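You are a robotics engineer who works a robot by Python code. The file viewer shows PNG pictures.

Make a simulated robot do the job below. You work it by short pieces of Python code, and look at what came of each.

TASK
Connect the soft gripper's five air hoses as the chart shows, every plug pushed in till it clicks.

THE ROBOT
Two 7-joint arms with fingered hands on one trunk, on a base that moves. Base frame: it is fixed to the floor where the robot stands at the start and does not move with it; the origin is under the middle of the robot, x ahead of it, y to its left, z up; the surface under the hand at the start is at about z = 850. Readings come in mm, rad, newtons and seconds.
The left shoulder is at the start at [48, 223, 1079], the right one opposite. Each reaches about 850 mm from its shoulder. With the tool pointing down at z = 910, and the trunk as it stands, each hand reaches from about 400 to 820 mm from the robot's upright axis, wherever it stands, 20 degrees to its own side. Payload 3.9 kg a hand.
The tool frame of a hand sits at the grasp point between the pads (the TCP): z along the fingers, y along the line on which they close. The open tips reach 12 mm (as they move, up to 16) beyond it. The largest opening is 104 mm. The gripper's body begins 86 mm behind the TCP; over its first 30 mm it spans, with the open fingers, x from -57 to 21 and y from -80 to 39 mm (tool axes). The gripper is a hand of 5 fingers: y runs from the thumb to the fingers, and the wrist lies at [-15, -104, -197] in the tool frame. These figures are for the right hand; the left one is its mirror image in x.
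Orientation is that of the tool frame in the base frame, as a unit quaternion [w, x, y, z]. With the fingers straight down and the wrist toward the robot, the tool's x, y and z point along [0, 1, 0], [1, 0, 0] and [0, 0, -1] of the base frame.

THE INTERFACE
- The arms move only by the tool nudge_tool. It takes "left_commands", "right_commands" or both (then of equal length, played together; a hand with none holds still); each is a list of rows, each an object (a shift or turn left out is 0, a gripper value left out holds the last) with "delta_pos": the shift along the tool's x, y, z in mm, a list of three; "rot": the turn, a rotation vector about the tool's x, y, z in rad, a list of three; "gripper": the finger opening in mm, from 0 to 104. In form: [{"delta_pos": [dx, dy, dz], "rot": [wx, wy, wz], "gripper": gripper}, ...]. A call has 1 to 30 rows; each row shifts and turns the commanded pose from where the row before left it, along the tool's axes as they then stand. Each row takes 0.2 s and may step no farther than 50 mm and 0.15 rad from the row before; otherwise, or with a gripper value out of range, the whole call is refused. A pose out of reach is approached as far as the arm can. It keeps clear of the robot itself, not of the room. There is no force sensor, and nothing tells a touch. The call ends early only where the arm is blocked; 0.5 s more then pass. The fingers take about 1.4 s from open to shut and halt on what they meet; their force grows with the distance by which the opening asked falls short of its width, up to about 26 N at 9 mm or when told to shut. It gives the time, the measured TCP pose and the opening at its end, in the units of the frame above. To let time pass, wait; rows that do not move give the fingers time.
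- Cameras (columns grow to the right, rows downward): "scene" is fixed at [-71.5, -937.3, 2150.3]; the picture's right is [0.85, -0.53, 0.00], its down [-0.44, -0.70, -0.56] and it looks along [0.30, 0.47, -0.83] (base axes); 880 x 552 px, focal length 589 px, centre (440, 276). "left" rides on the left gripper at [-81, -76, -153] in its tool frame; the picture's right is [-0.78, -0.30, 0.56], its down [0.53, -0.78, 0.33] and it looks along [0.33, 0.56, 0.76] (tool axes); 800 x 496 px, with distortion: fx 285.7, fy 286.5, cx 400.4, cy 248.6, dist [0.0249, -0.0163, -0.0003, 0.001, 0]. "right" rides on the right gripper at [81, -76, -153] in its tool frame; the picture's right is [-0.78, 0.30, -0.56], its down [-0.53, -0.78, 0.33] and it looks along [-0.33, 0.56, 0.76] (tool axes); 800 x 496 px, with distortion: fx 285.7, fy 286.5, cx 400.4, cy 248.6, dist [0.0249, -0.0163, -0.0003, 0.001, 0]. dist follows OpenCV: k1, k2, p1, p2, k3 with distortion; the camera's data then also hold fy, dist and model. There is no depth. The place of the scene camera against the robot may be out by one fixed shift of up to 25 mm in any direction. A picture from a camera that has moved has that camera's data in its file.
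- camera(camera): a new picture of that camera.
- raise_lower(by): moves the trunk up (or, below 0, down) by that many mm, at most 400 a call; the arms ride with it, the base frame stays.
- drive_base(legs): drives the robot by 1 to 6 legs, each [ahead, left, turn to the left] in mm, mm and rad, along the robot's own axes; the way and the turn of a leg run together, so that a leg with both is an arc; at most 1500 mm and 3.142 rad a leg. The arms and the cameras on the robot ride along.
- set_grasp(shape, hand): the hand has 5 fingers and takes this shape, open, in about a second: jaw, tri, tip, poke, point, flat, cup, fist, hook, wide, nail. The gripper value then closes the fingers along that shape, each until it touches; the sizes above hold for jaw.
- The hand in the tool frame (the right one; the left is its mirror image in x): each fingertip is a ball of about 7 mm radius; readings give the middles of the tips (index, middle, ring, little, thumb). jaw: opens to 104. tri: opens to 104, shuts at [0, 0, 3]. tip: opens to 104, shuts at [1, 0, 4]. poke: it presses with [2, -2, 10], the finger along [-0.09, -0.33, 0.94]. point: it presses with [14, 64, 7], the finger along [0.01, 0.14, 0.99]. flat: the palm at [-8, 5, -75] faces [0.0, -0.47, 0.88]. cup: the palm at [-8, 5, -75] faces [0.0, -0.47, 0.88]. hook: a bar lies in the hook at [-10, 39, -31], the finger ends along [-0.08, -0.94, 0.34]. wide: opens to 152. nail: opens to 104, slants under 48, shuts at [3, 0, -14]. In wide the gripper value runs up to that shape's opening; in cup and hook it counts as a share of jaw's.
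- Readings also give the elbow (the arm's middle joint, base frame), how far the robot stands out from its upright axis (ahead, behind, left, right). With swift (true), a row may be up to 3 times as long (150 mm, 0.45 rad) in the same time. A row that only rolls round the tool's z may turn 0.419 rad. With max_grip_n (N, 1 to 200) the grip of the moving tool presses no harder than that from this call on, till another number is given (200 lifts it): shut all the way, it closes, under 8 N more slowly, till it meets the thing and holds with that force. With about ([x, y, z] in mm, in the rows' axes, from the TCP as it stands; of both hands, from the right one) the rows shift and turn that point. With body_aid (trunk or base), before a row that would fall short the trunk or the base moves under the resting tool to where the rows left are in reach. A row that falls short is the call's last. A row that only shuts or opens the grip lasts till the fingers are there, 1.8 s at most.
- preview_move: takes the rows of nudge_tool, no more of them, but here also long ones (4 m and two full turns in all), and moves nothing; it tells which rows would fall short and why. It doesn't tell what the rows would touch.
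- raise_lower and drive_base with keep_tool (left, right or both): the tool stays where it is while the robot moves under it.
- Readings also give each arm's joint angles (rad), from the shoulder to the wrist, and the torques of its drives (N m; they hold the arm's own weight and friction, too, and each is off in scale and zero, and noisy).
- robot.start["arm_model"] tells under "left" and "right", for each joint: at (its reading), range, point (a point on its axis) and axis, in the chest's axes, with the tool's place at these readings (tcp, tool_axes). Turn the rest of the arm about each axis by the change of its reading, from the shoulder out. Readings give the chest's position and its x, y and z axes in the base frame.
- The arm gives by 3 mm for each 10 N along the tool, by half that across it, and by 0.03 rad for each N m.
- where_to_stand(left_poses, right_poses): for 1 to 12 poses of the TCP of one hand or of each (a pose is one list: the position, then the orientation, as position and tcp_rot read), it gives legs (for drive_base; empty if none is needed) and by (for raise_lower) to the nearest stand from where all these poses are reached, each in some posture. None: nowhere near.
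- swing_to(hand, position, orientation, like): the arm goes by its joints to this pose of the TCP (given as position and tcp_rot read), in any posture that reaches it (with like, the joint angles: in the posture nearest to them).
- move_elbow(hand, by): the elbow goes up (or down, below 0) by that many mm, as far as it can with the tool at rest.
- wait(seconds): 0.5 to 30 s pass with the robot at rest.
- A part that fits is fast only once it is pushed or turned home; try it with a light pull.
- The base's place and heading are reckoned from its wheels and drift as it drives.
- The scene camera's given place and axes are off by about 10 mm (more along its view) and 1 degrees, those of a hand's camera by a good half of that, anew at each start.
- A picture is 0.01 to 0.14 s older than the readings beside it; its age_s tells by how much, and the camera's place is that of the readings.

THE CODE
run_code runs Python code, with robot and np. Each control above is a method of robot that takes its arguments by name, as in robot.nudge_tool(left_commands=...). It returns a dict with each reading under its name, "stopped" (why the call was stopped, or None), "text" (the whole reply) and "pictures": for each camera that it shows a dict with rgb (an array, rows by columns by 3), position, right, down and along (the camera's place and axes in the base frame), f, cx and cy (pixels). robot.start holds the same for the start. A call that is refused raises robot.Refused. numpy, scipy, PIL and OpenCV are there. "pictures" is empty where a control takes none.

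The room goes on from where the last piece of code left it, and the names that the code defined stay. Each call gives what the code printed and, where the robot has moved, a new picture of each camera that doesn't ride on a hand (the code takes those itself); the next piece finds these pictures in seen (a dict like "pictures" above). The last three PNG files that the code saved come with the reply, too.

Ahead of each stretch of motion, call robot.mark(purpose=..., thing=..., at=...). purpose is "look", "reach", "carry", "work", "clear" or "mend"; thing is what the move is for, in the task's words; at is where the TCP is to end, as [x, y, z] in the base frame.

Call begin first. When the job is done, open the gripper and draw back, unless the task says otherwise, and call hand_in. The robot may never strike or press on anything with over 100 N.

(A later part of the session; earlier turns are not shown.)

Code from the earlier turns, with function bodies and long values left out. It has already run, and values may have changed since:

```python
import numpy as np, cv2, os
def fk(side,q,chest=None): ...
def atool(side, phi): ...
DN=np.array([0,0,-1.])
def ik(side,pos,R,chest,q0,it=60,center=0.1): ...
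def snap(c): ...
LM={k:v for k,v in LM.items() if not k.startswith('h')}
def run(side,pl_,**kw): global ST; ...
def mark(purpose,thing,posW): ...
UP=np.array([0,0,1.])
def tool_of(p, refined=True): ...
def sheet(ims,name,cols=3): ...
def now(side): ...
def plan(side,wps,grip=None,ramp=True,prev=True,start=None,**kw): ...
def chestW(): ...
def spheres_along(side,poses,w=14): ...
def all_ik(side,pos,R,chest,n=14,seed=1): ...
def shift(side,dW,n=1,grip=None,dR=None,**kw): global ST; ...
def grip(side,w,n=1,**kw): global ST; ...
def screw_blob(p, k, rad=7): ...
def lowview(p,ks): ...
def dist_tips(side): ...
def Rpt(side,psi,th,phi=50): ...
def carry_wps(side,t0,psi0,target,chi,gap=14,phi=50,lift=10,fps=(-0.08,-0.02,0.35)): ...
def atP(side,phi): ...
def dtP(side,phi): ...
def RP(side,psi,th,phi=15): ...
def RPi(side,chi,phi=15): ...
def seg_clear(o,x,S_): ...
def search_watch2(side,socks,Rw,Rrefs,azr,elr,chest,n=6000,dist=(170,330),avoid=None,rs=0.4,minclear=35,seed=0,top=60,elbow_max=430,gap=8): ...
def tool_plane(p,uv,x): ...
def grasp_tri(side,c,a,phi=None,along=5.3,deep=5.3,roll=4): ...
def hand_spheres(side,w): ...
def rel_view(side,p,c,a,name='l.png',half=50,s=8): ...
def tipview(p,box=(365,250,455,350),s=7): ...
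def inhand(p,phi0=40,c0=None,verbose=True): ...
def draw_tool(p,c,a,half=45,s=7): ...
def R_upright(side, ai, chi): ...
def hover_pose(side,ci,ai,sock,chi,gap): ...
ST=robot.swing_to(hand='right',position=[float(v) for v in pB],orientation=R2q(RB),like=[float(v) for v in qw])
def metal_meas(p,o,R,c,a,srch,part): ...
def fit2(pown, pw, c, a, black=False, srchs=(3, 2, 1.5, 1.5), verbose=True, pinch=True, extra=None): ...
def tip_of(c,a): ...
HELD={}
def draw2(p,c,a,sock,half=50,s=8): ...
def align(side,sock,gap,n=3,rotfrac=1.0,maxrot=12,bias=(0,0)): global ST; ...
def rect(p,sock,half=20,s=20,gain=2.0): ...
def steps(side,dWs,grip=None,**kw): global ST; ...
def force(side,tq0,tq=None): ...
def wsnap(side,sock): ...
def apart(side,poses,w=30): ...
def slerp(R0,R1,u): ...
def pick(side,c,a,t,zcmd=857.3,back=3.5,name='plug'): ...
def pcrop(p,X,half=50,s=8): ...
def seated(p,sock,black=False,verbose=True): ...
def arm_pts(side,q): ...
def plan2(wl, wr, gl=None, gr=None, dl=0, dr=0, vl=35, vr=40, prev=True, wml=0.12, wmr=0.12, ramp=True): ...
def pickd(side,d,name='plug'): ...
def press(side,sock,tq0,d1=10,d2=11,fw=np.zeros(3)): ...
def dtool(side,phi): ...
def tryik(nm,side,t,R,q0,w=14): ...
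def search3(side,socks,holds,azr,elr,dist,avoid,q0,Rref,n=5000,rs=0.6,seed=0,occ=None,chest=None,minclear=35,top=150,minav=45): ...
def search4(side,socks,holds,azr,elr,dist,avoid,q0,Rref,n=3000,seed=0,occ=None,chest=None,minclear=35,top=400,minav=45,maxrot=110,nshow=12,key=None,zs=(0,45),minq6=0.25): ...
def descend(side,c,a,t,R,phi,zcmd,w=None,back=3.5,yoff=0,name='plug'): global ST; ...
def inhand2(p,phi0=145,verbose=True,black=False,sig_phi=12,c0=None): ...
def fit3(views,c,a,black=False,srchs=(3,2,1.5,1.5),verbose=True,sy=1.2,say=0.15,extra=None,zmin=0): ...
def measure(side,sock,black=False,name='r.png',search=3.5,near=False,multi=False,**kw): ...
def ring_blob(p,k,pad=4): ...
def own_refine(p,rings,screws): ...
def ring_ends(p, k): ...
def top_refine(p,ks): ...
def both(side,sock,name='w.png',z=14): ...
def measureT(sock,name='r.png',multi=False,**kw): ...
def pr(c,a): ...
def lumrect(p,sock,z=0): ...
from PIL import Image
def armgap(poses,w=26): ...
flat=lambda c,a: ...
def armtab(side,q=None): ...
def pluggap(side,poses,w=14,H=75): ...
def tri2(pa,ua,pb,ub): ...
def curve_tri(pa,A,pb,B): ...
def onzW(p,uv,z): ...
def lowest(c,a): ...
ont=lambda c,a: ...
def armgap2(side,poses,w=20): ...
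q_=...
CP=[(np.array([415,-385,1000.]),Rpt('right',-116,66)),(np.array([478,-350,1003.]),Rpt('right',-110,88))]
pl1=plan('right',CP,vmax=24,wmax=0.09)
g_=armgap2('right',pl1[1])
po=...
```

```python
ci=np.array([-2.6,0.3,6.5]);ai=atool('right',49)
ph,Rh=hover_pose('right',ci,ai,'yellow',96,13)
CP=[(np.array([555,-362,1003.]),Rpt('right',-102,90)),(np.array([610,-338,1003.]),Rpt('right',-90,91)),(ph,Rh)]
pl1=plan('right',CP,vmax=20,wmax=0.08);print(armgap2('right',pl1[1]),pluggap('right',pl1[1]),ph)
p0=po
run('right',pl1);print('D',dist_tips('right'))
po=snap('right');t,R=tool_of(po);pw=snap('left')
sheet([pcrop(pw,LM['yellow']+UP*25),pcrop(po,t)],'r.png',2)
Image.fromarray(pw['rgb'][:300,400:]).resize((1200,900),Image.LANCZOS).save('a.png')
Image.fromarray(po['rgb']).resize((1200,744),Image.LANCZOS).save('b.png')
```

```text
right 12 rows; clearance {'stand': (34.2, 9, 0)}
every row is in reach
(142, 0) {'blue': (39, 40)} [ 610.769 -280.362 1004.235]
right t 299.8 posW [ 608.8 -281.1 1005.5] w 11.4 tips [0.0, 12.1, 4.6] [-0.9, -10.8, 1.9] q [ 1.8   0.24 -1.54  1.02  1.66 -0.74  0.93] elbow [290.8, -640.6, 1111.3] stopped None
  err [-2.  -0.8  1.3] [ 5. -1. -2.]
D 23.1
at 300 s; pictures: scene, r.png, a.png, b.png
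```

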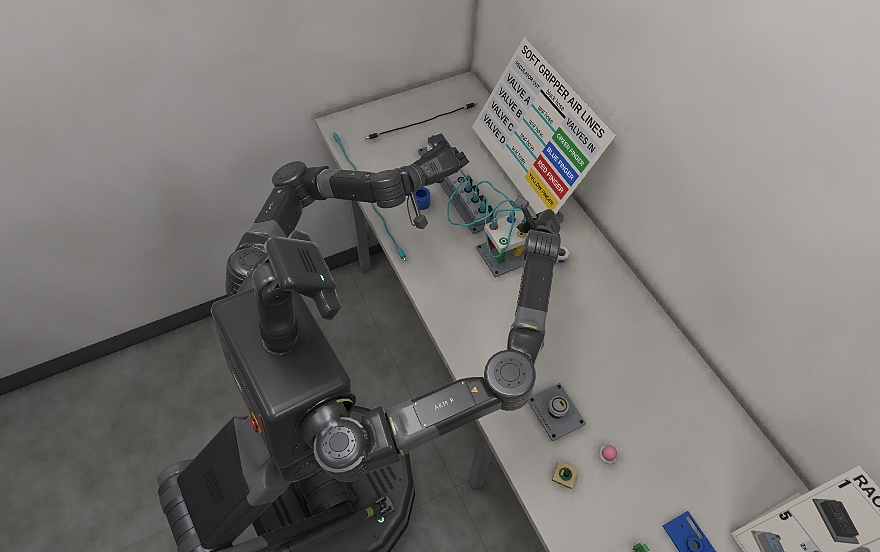

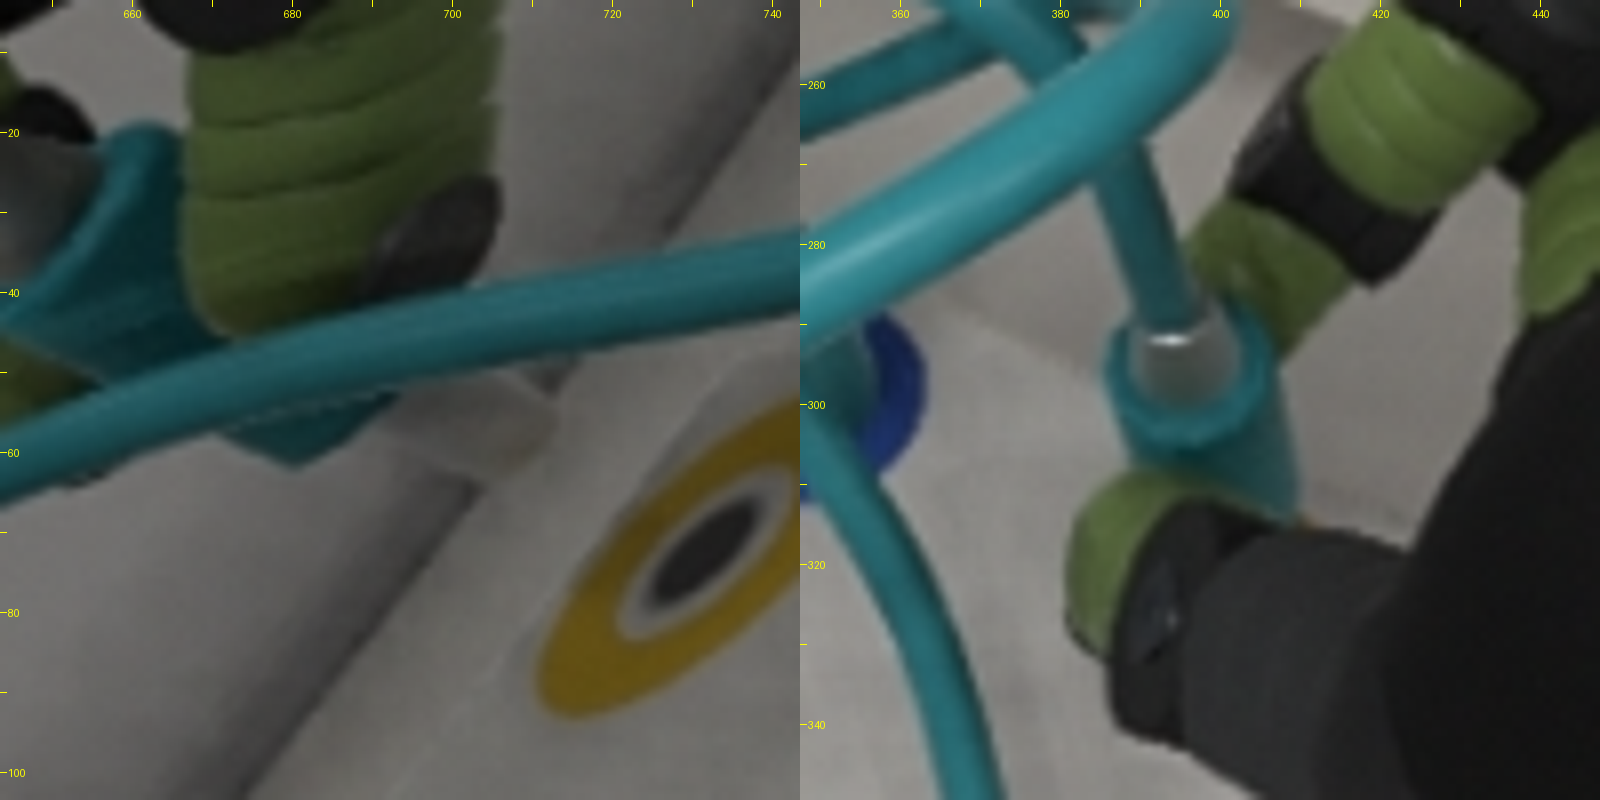

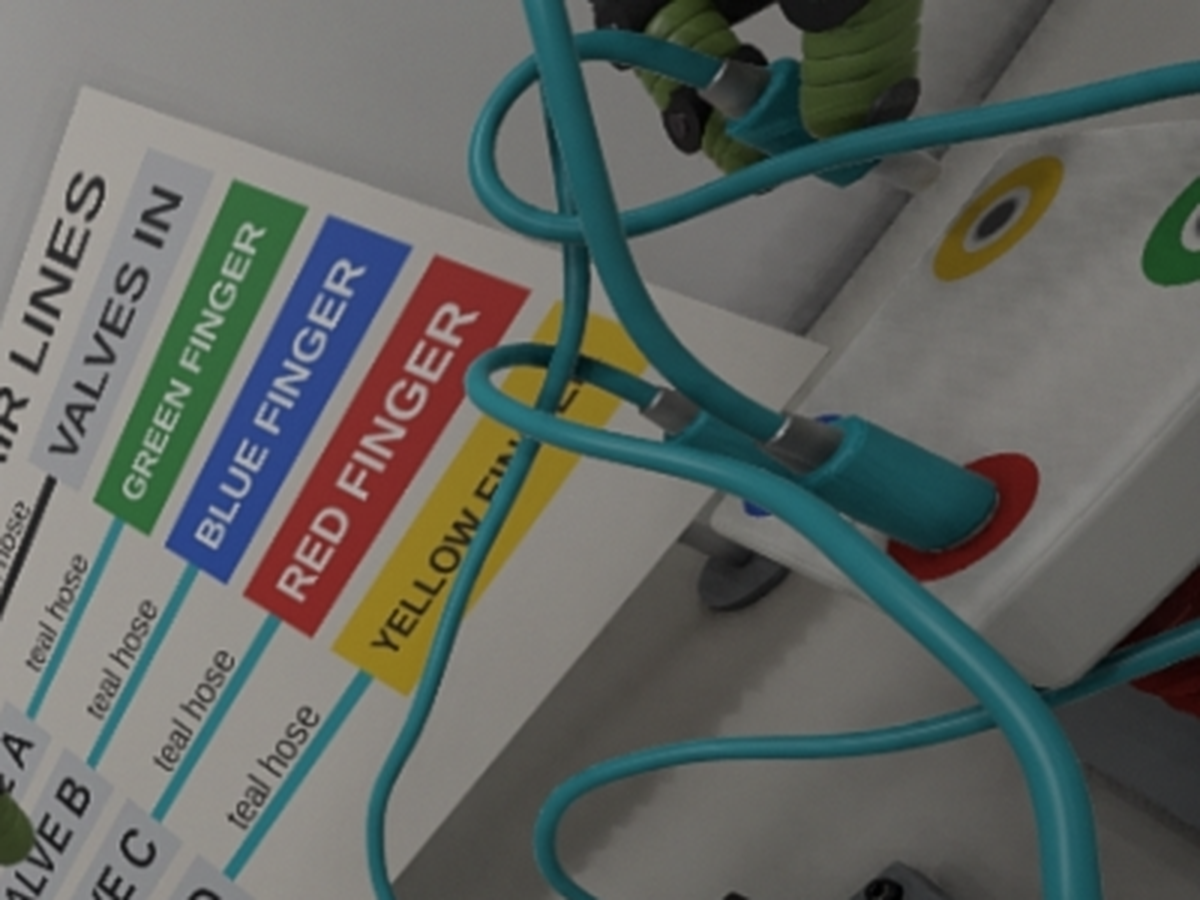

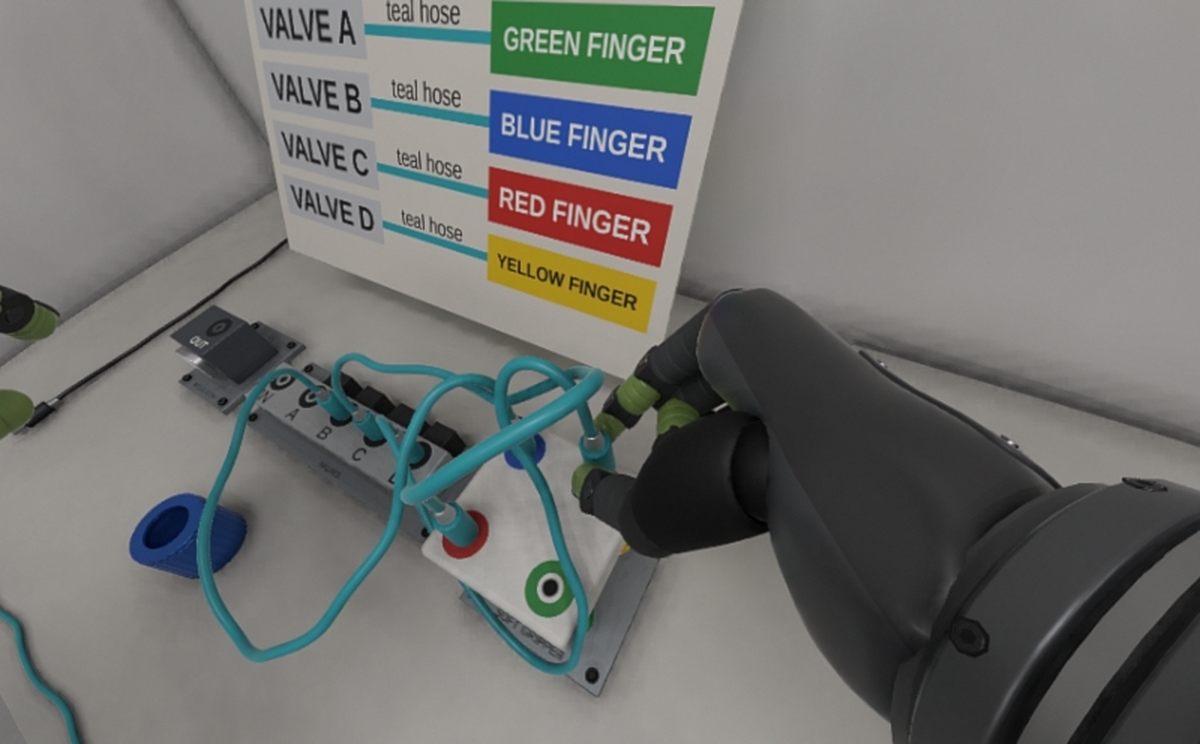

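```python
HELD['c'],HELD['a']=ci,ai
c,a=measure('right','yellow',multi=True,search=5)
print([list(p['obs']) for p in HELD['views']])
```

```text
  view 213 n 6 res [0.2 0.2 0.5 4.5 0.2 0.6] e [ 0.5  0.6 -0.8] [-0.15 -0.03  0.36]
  view 214 n 5 res [0.8 0.1 0.4 0.1 2.4] e [ 0.5 -0.3  0.3] [-0.1   0.18 -0.46]
fit n [23, 12, 10, 12] rms 1.08 axis [-0.033  0.006 -0.999] in tool [-1.3 -0.3  3. ] phi 49.3 ay -0.035 along 0.4 out -0.8
tip-sock [-1.45 -0.81 16.93] tilt 1.9 D 23.1
[['OUT', 'green', 'vs_nl', 'vs_nr', 'rs_fr', 'gs_nr'], ['OUT', 'IN', 'A', 'yellow', 'rs_fr']]
at 300 s; pictures: r.png
```

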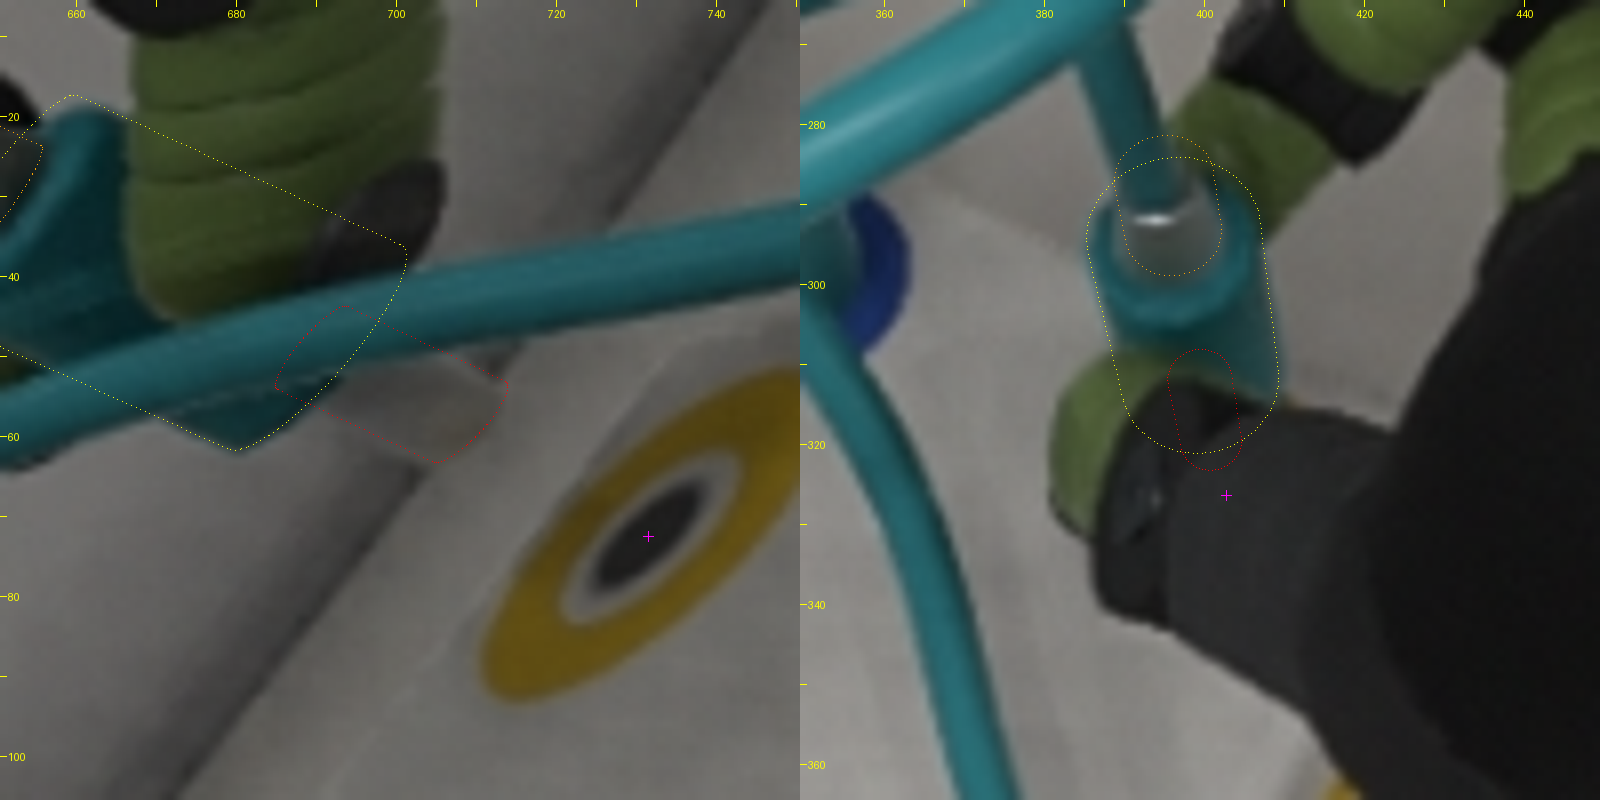

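```python
align('right','yellow',3.5)
c,a=measure('right','yellow',near=True)
```

```text
align: shift [  1.4   0.8 -13.4] turn [-0.3 -1.9 -0. ] {'stand': (21.0, 0, 1)}
right t 300.7 posW [ 609.4 -279.6  991.9] w 11.9 tips [0.0, 12.1, 4.6] [0.4, -11.2, 2.1] q [ 1.8   0.25 -1.6   1.06  1.64 -0.67  0.96] elbow [293.3, -644.1, 1115.3] stopped None
  view 215 n 7 res [0.2 0.4 0.4 0.4 0.9 0.4 0.6] e [-0.  -0.6 -0.1] [ 0.45 -1.01  0.51]
  view 216 n 5 res [0.2 0.1 0.3 0.9 0.3] e [-0.  -0.1  0.2] [-0.09  0.12 -0.2 ]
fit n [23, 15, 5, 8] rms 1.09 axis [ 0.01   0.002 -1.   ] in tool [-1.2  0.3  3.1] phi 49.5 ay -0.022 along 0.7 out -1.2
tip-sock [-0.22 -0.25  3.04] tilt 0.6 D 23.4
at 301 s; pictures: scene, r.png
```

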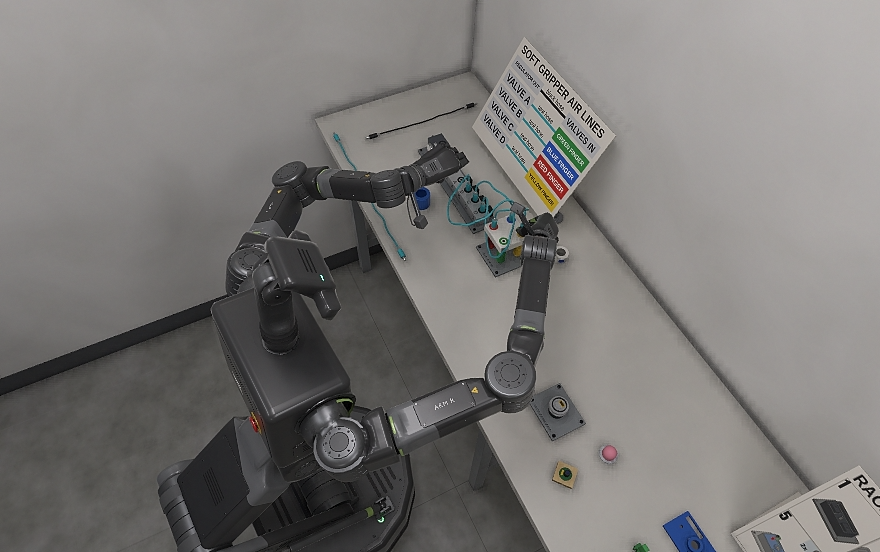

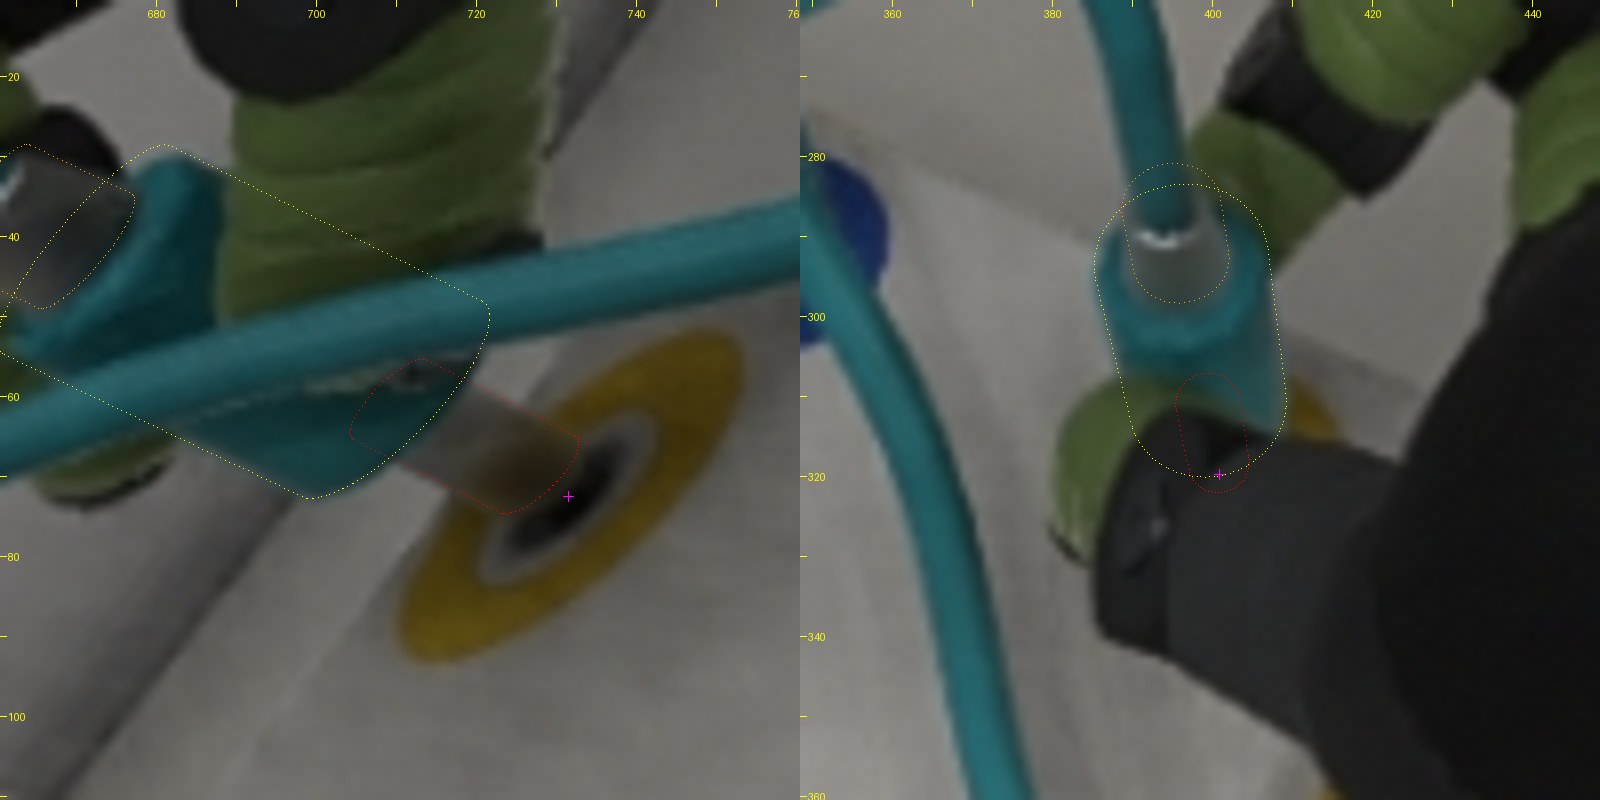

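```python
mark('work','plug of the D hose into the yellow port',LM['yellow']+UP*16)
tq0=ST['right_joint torques']
steps('right',[[0.2,0.2,-2.5],[0,0,-3],[0,0,-3]])
print(force('right',tq0),dist_tips('right'))
c,a=measure('right','yellow',near=True)
```

```text
right t 301.8 posW [ 610.7 -280.4  983.7] w 12.4 tips [0.8, 12.2, 3.6] [1.4, -11.0, 2.6] q [ 1.79  0.25 -1.6   1.06  1.63 -0.66  0.96] elbow [295.3, -643.0, 1109.4] stopped None
  asked [ 0.2  0.2 -8.5] moved [ 0.49 -1.06 -5.48] turn [ 4. -0.  0.] tq [16.34, -0.71, 5.01, -0.16, -0.07, 0.45, -0.14]
(array([-2.1, -1.7,  3.8]), 3.3) 23.2
  view 217 n 7 res [0.3 1.  0.3 2.  0.3 0.6 0.2] e [0.  0.4 0. ] [-0.25 -0.74  1.67]
  view 218 n 5 res [0.5 0.1 0.3 2.4 0.3] e [ 0.1 -0.4  0. ] [-0.07  0.18 -0.22]
fit n [23, 13, 1, 8] rms 0.99 axis [-0.004  0.004 -1.   ] in tool [-0.7  0.1  2.7] phi 49.5 ay -0.037 along 0.9 out -1.6
tip-sock [-0.04 -0.41 -2.9 ] tilt 0.3 D 23.2
at 302 s; pictures: scene, r.png
```

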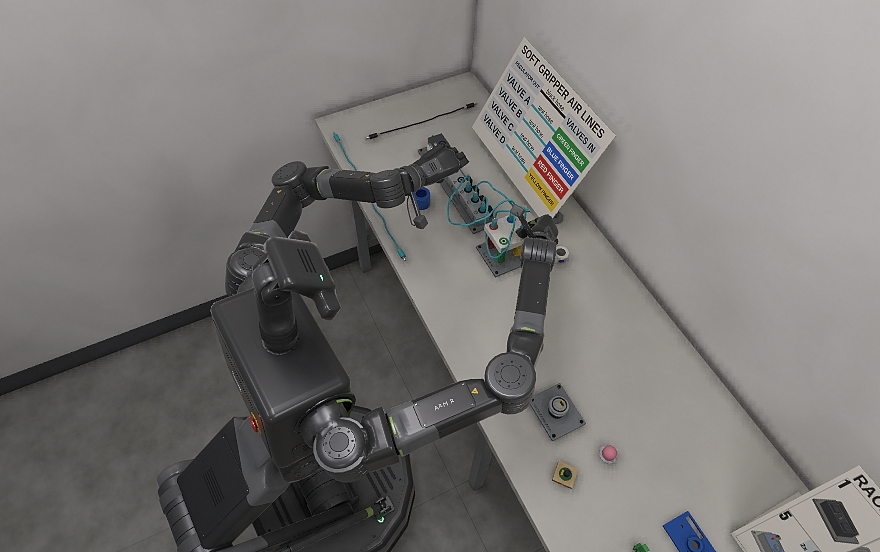

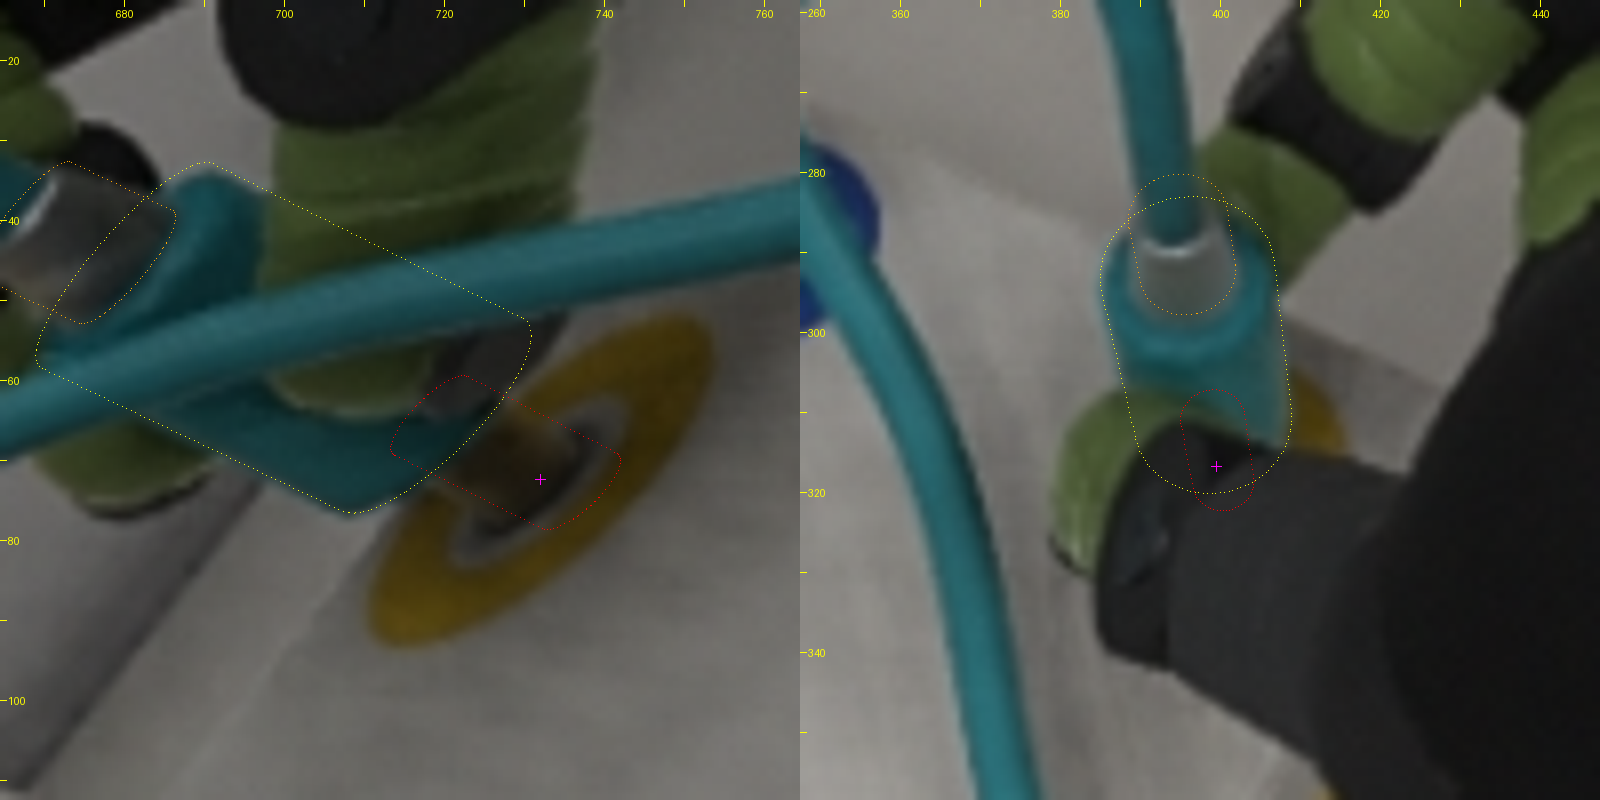

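```python
steps('right',[DN*1,DN*2.8,DN*3.1,DN*3.1],max_grip_n=17);print(force('right',tq0),dist_tips('right'))
c,a=measure('right','yellow',near=True)
```

```text
right t 303.0 posW [ 610.3 -278.8  979.6] w 11.1 tips [1.0, 11.8, 4.2] [2.4, -10.2, 1.6] q [ 1.78  0.26 -1.6   1.06  1.62 -0.64  0.96] elbow [290.7, -643.8, 1107.0] stopped None
  asked [  0.   0. -10.] moved [ 1.06  0.2  -5.8 ] turn [ 3. -3. -0.] tq [12.62, -1.3, 2.73, 0.19, -0.13, -0.55, -0.35]
(array([-2.2, -2.5,  9.5]), 8.9) 22.2
  view 219 n 4 res [0.4 0.6 0.2 0.4] e [0.9 0.  0.9] [-0.67 -0.03  0.34]
  view 220 n 5 res [1.1 0.1 0.6 2.1 0.2] e [ 2.2  0.5 -1.9] [0.43 0.01 0.89]
fit n [16, 13, 0, 8] rms 1.01 axis [-0.016 -0.018 -1.   ] in tool [-0.5  0.5  3. ] phi 48.1 ay -0.055 along 1.6 out -1.6
tip-sock [-0.25 -0.51 -8.01] tilt 1.4 D 22.2
at 303 s; pictures: scene, r.png
```

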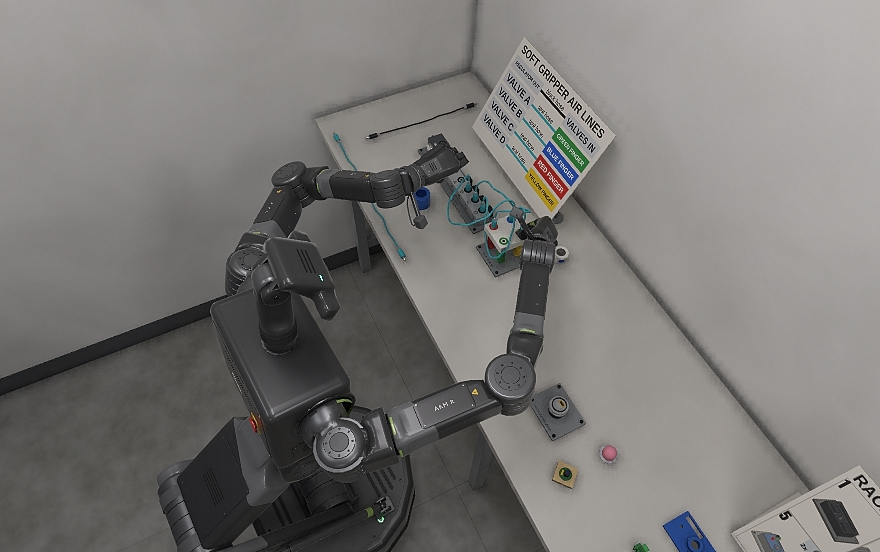

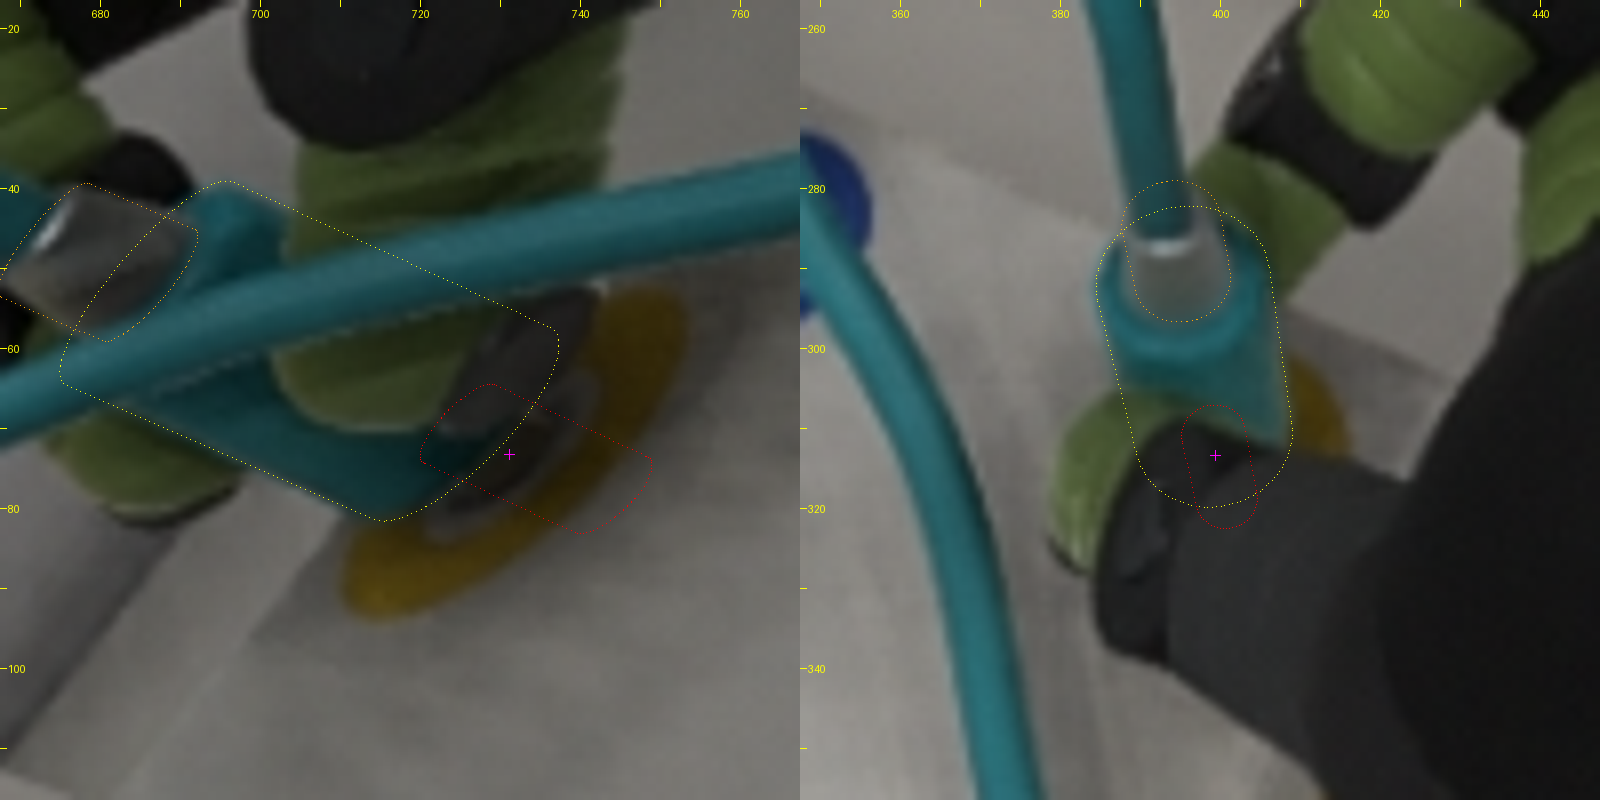

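```python
d=np.array([-0.6,-0.5,-11.0])
steps('right',[d*0.12,d*0.28,d*0.32,d*0.28],max_grip_n=21);print(force('right',tq0),dist_tips('right'))
c,a=measure('right','yellow',near=True)
```

```text
right t 304.0 posW [ 608.8 -280.1  974.5] w 10.6 tips [1.0, 11.8, 4.2] [2.4, -10.2, 1.6] q [ 1.76  0.26 -1.6   1.07  1.61 -0.63  0.96] elbow [292.3, -644.9, 1101.6] stopped None
  asked [ -0.6  -0.5 -11. ] moved [-0.31  1.21 -6.79] turn [ 7. -7.  0.] tq [7.84, -0.43, -0.54, 1.12, -0.53, -1.85, -0.49]
(array([ 1.5,  0.4, 16. ]), 16.3) 22.2
  view 221 n 7 res [0.4 1.1 0.2 0.2 2.4 0.6 0.8] e [0.3 0.  0.9] [ 0.43 -0.29 -0.17]
  view 222 n 4 res [0.7 0.1 0.4 0.2] e [ 1.6  0.9 -1.8] [ 0.38 -0.16  0.94]
fit n [13, 7, 0, 6] rms 0.9 axis [-0.01  -0.007 -1.   ] in tool [0.  0.6 2.1] phi 48.3 ay -0.056 along 0.5 out -1.8
tip-sock [ -0.06  -0.3  -13.35] tilt 0.7 D 22.2
at 304 s; pictures: scene, r.png
```

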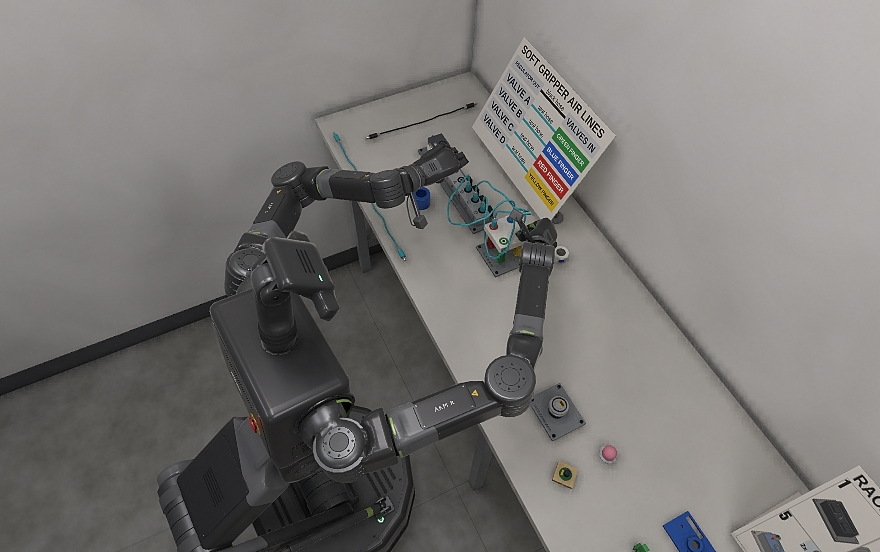

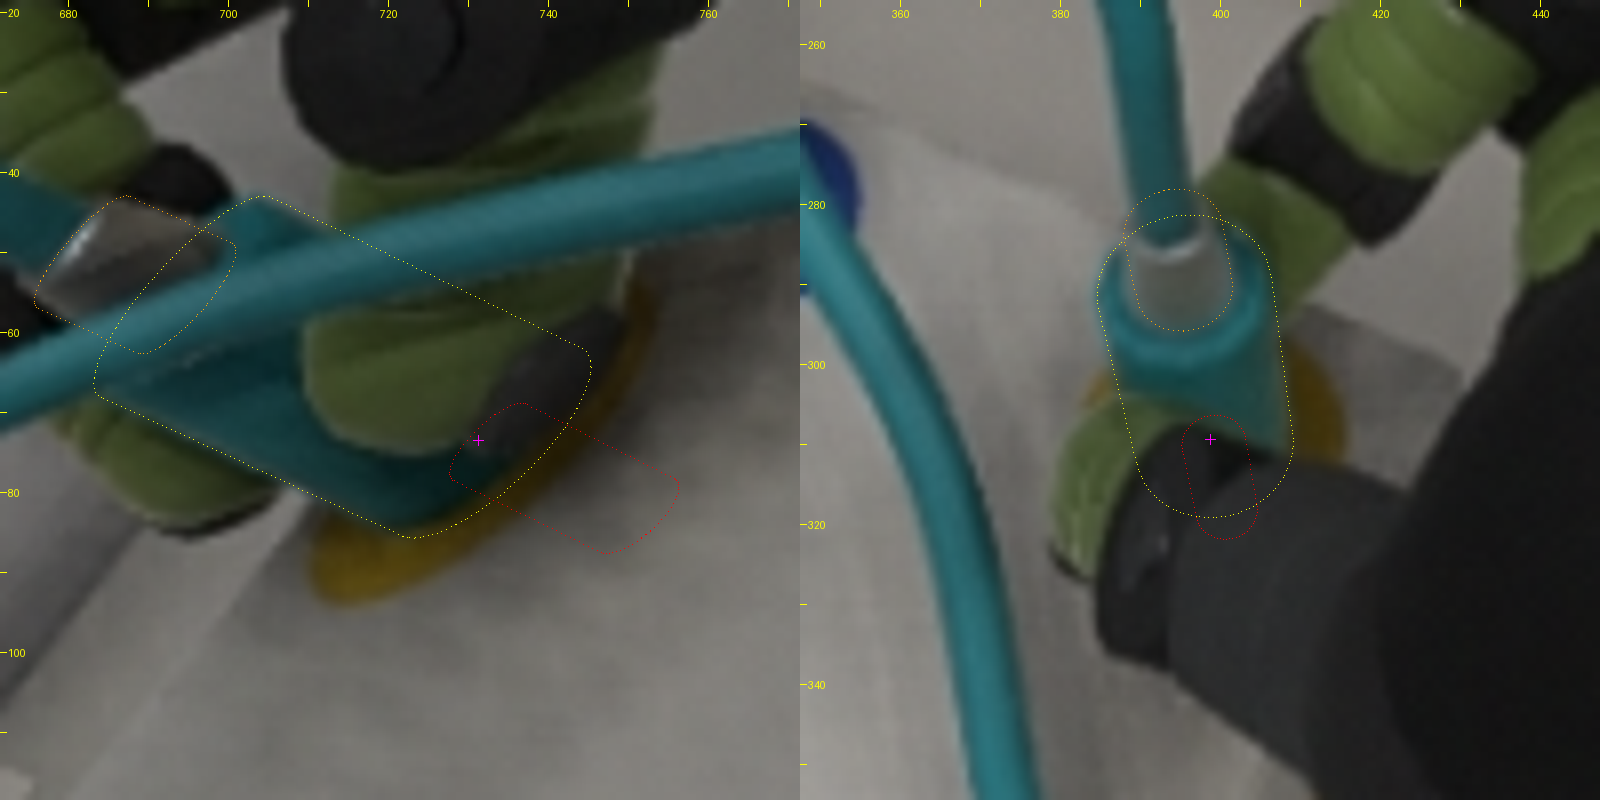

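```python
d=np.array([0.4,0.3,20.0])
steps('right',[d*0.25,d*0.3,d*0.25,d*0.2],max_grip_n=14);print(force('right',tq0),dist_tips('right'))
c,a=measure('right','yellow',near=True)
pw=HELD['views'][1];po=HELD['views'][0]
Image.fromarray(po['rgb'][150:496,200:550]).resize((1400,1384),Image.LANCZOS).save('b.png')
```

```text
right t 305.3 posW [ 608.7 -277.3  979.2] w 9.4 tips [1.3, 11.2, 4.2] [-2.6, -10.0, 2.1] q [ 1.78  0.25 -1.59  1.06  1.62 -0.67  0.96] elbow [295.5, -643.6, 1107.1] stopped None
  asked [ 0.4  0.3 20. ] moved [0.81 1.58 6.5 ] turn [-15.  16.   3.] tq [20.56, 1.83, 7.42, -1.23, -0.27, 1.27, 0.01]
(array([-1.3,  2.4, -3. ]), -3.0) 21.7
  view 223 n 5 res [0.4 1.  0.2 1.5 0.2] e [-0.2 -1.1  0.6] [-0.66  0.55  0.04]
  view 224 n 5 res [0.4 0.2 0.5 2.7 0.2] e [1.3 1.6 0.7] [ 0.84  0.63 -0.3 ]
fit n [2, 1, 0, 4] rms 1.13 axis [-0.006 -0.044 -0.999] in tool [0.8 0.7 2.7] phi 46.9 ay -0.037 along -1.3 out 0.8
tip-sock [-0.34  2.34 -7.48] tilt 2.6 D 21.7
at 305 s; pictures: scene, r.png, b.png
```

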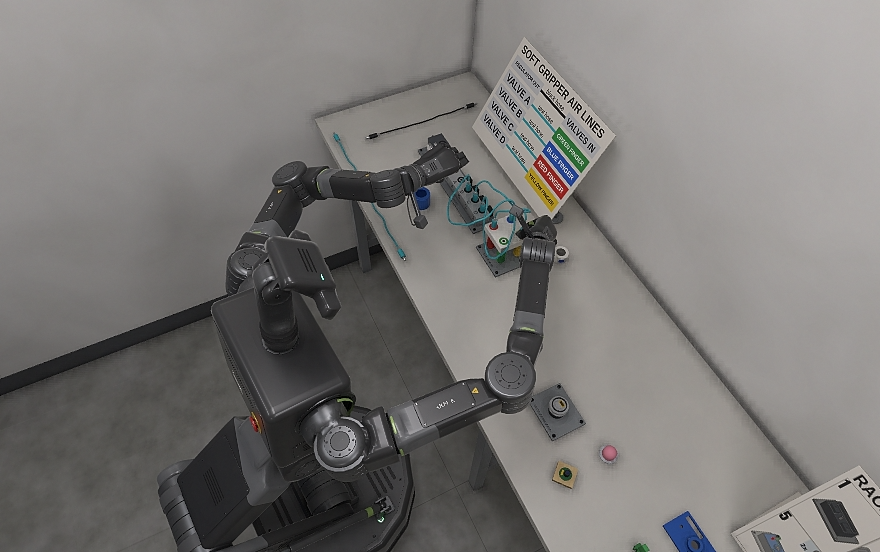

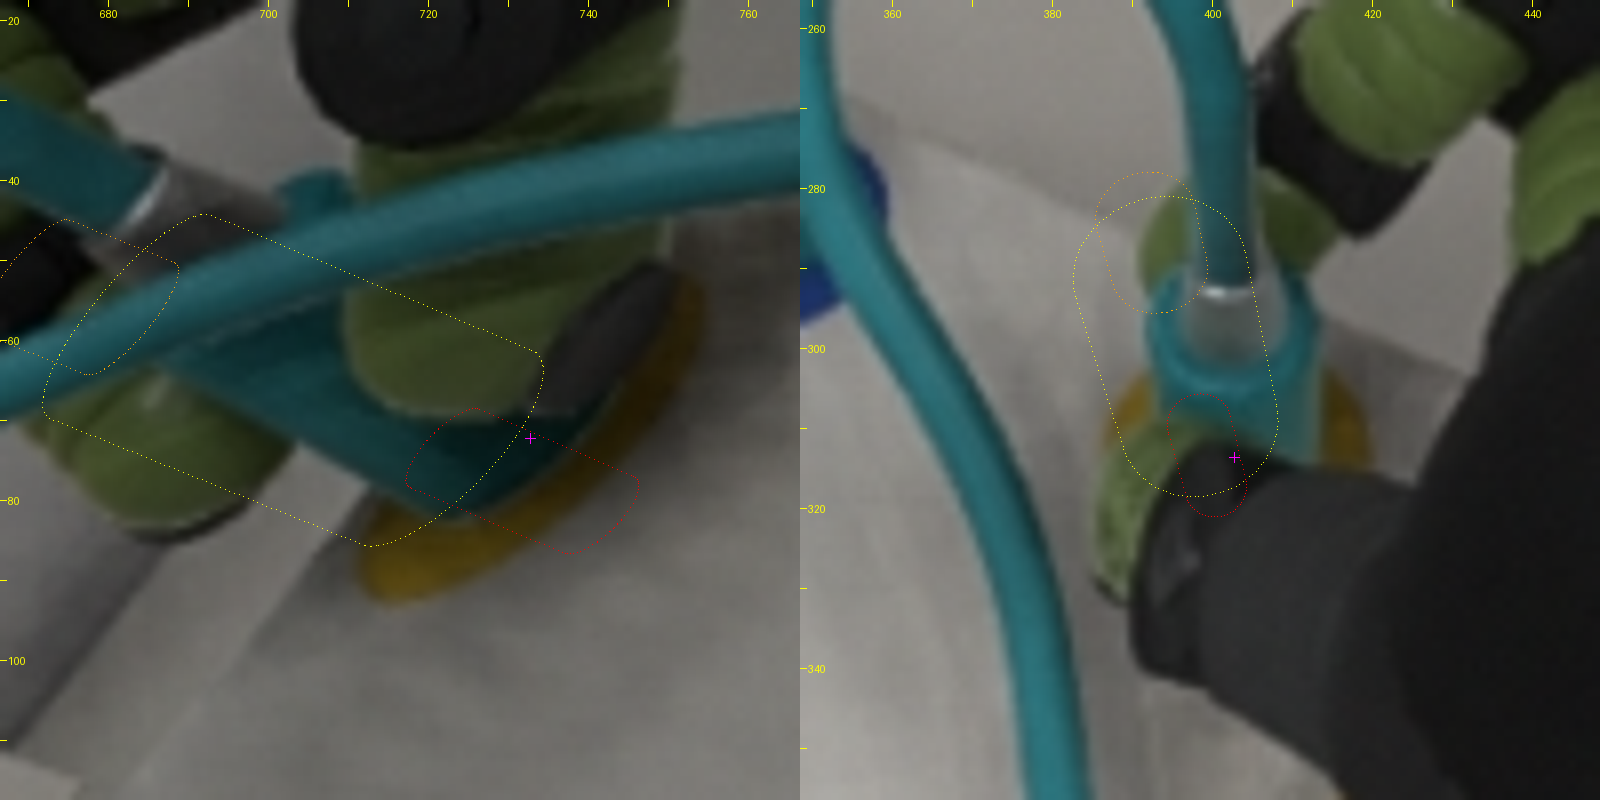

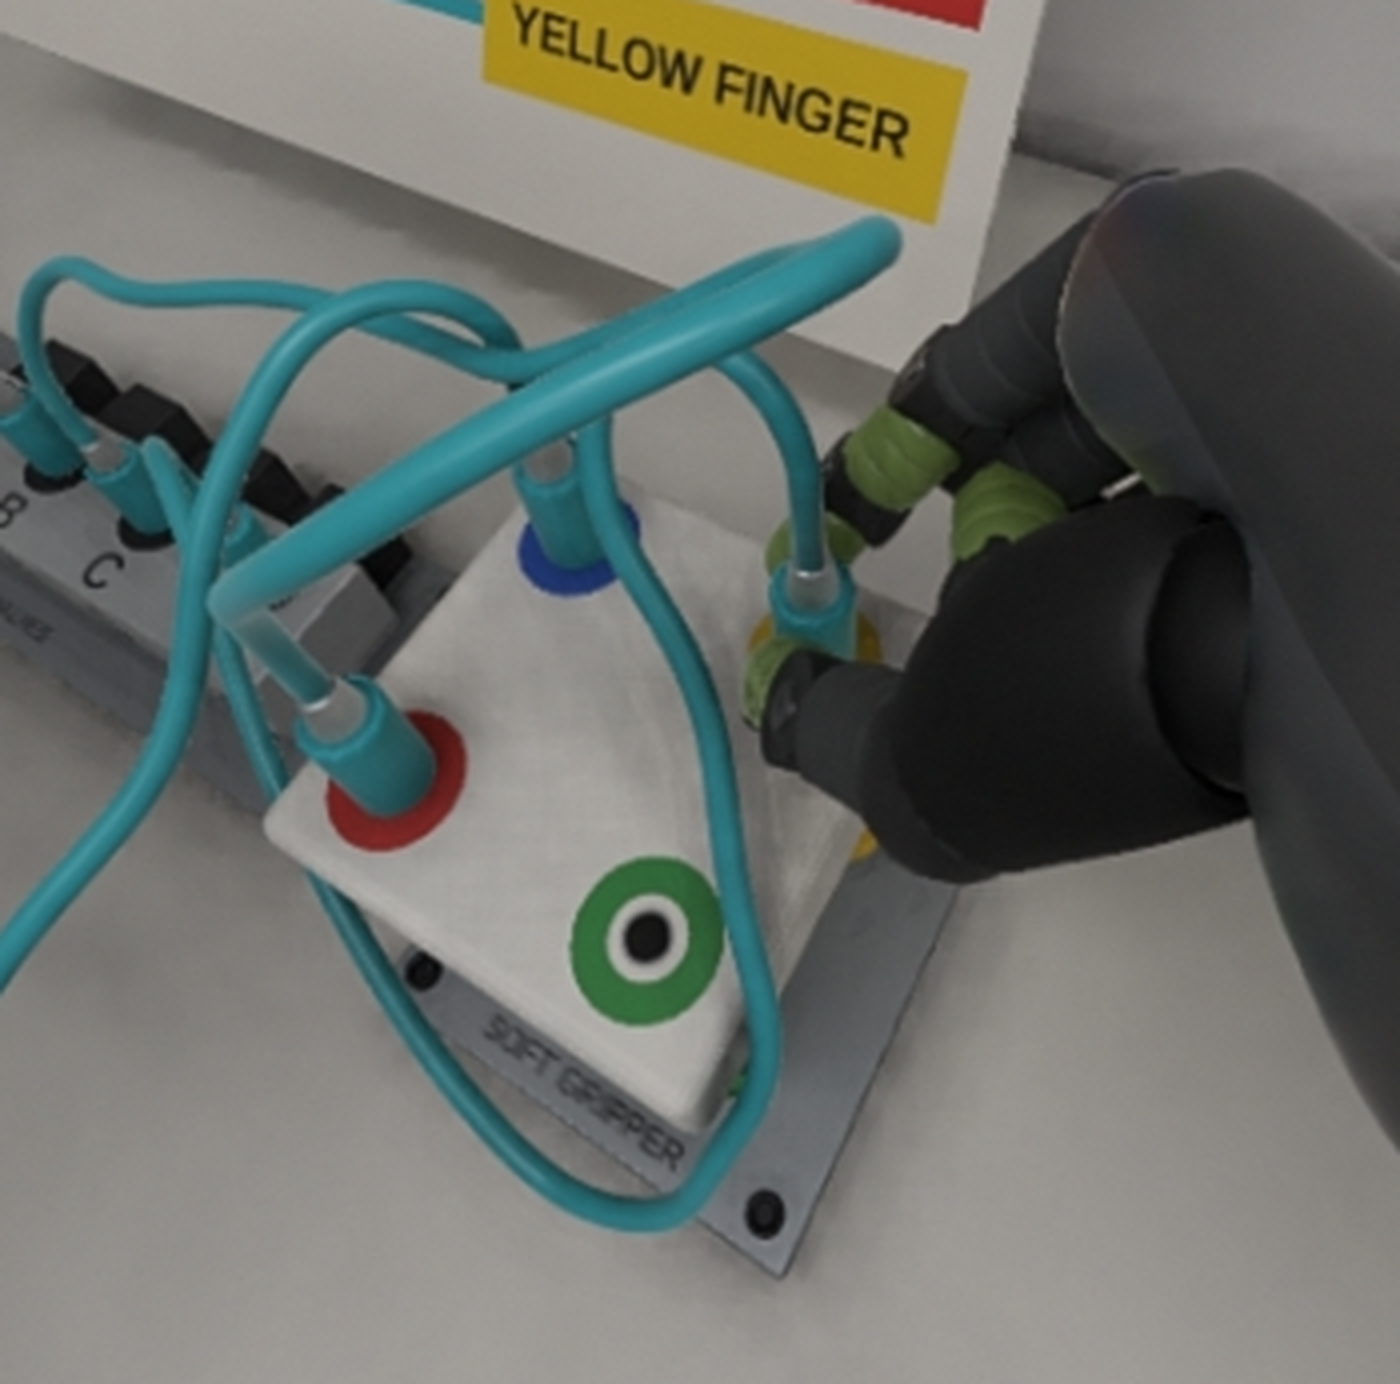

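```python
steps('right',[[0,-1.8,2.2],[0,-1.2,3.0]],max_grip_n=12);print(force('right',tq0),dist_tips('right'))
po,pw=both('right','yellow')
```

```text
right t 306.0 posW [ 609.3 -278.5  979.7] w 9.9 tips [1.4, 12.0, 4.1] [-1.3, -9.5, 2.1] q [ 1.78  0.26 -1.59  1.07  1.62 -0.67  0.96] elbow [294.3, -646.1, 1106.8] stopped None
  asked [ 0.  -3.   5.2] moved [-1.18 -1.22  1.96] turn [-3.  1.  2.] tq [24.76, 3.16, 9.47, -1.28, -0.2, 1.93, 0.18]
(array([ 1.6,  5.7, -9.7]), -8.9) 21.8
  view 225 n 4 res [0.5 0.  0.3 0.4] e [0.9 2.2 0.7] [ 0.66  0.44 -0.11]
at 306 s; pictures: scene, w.png
```

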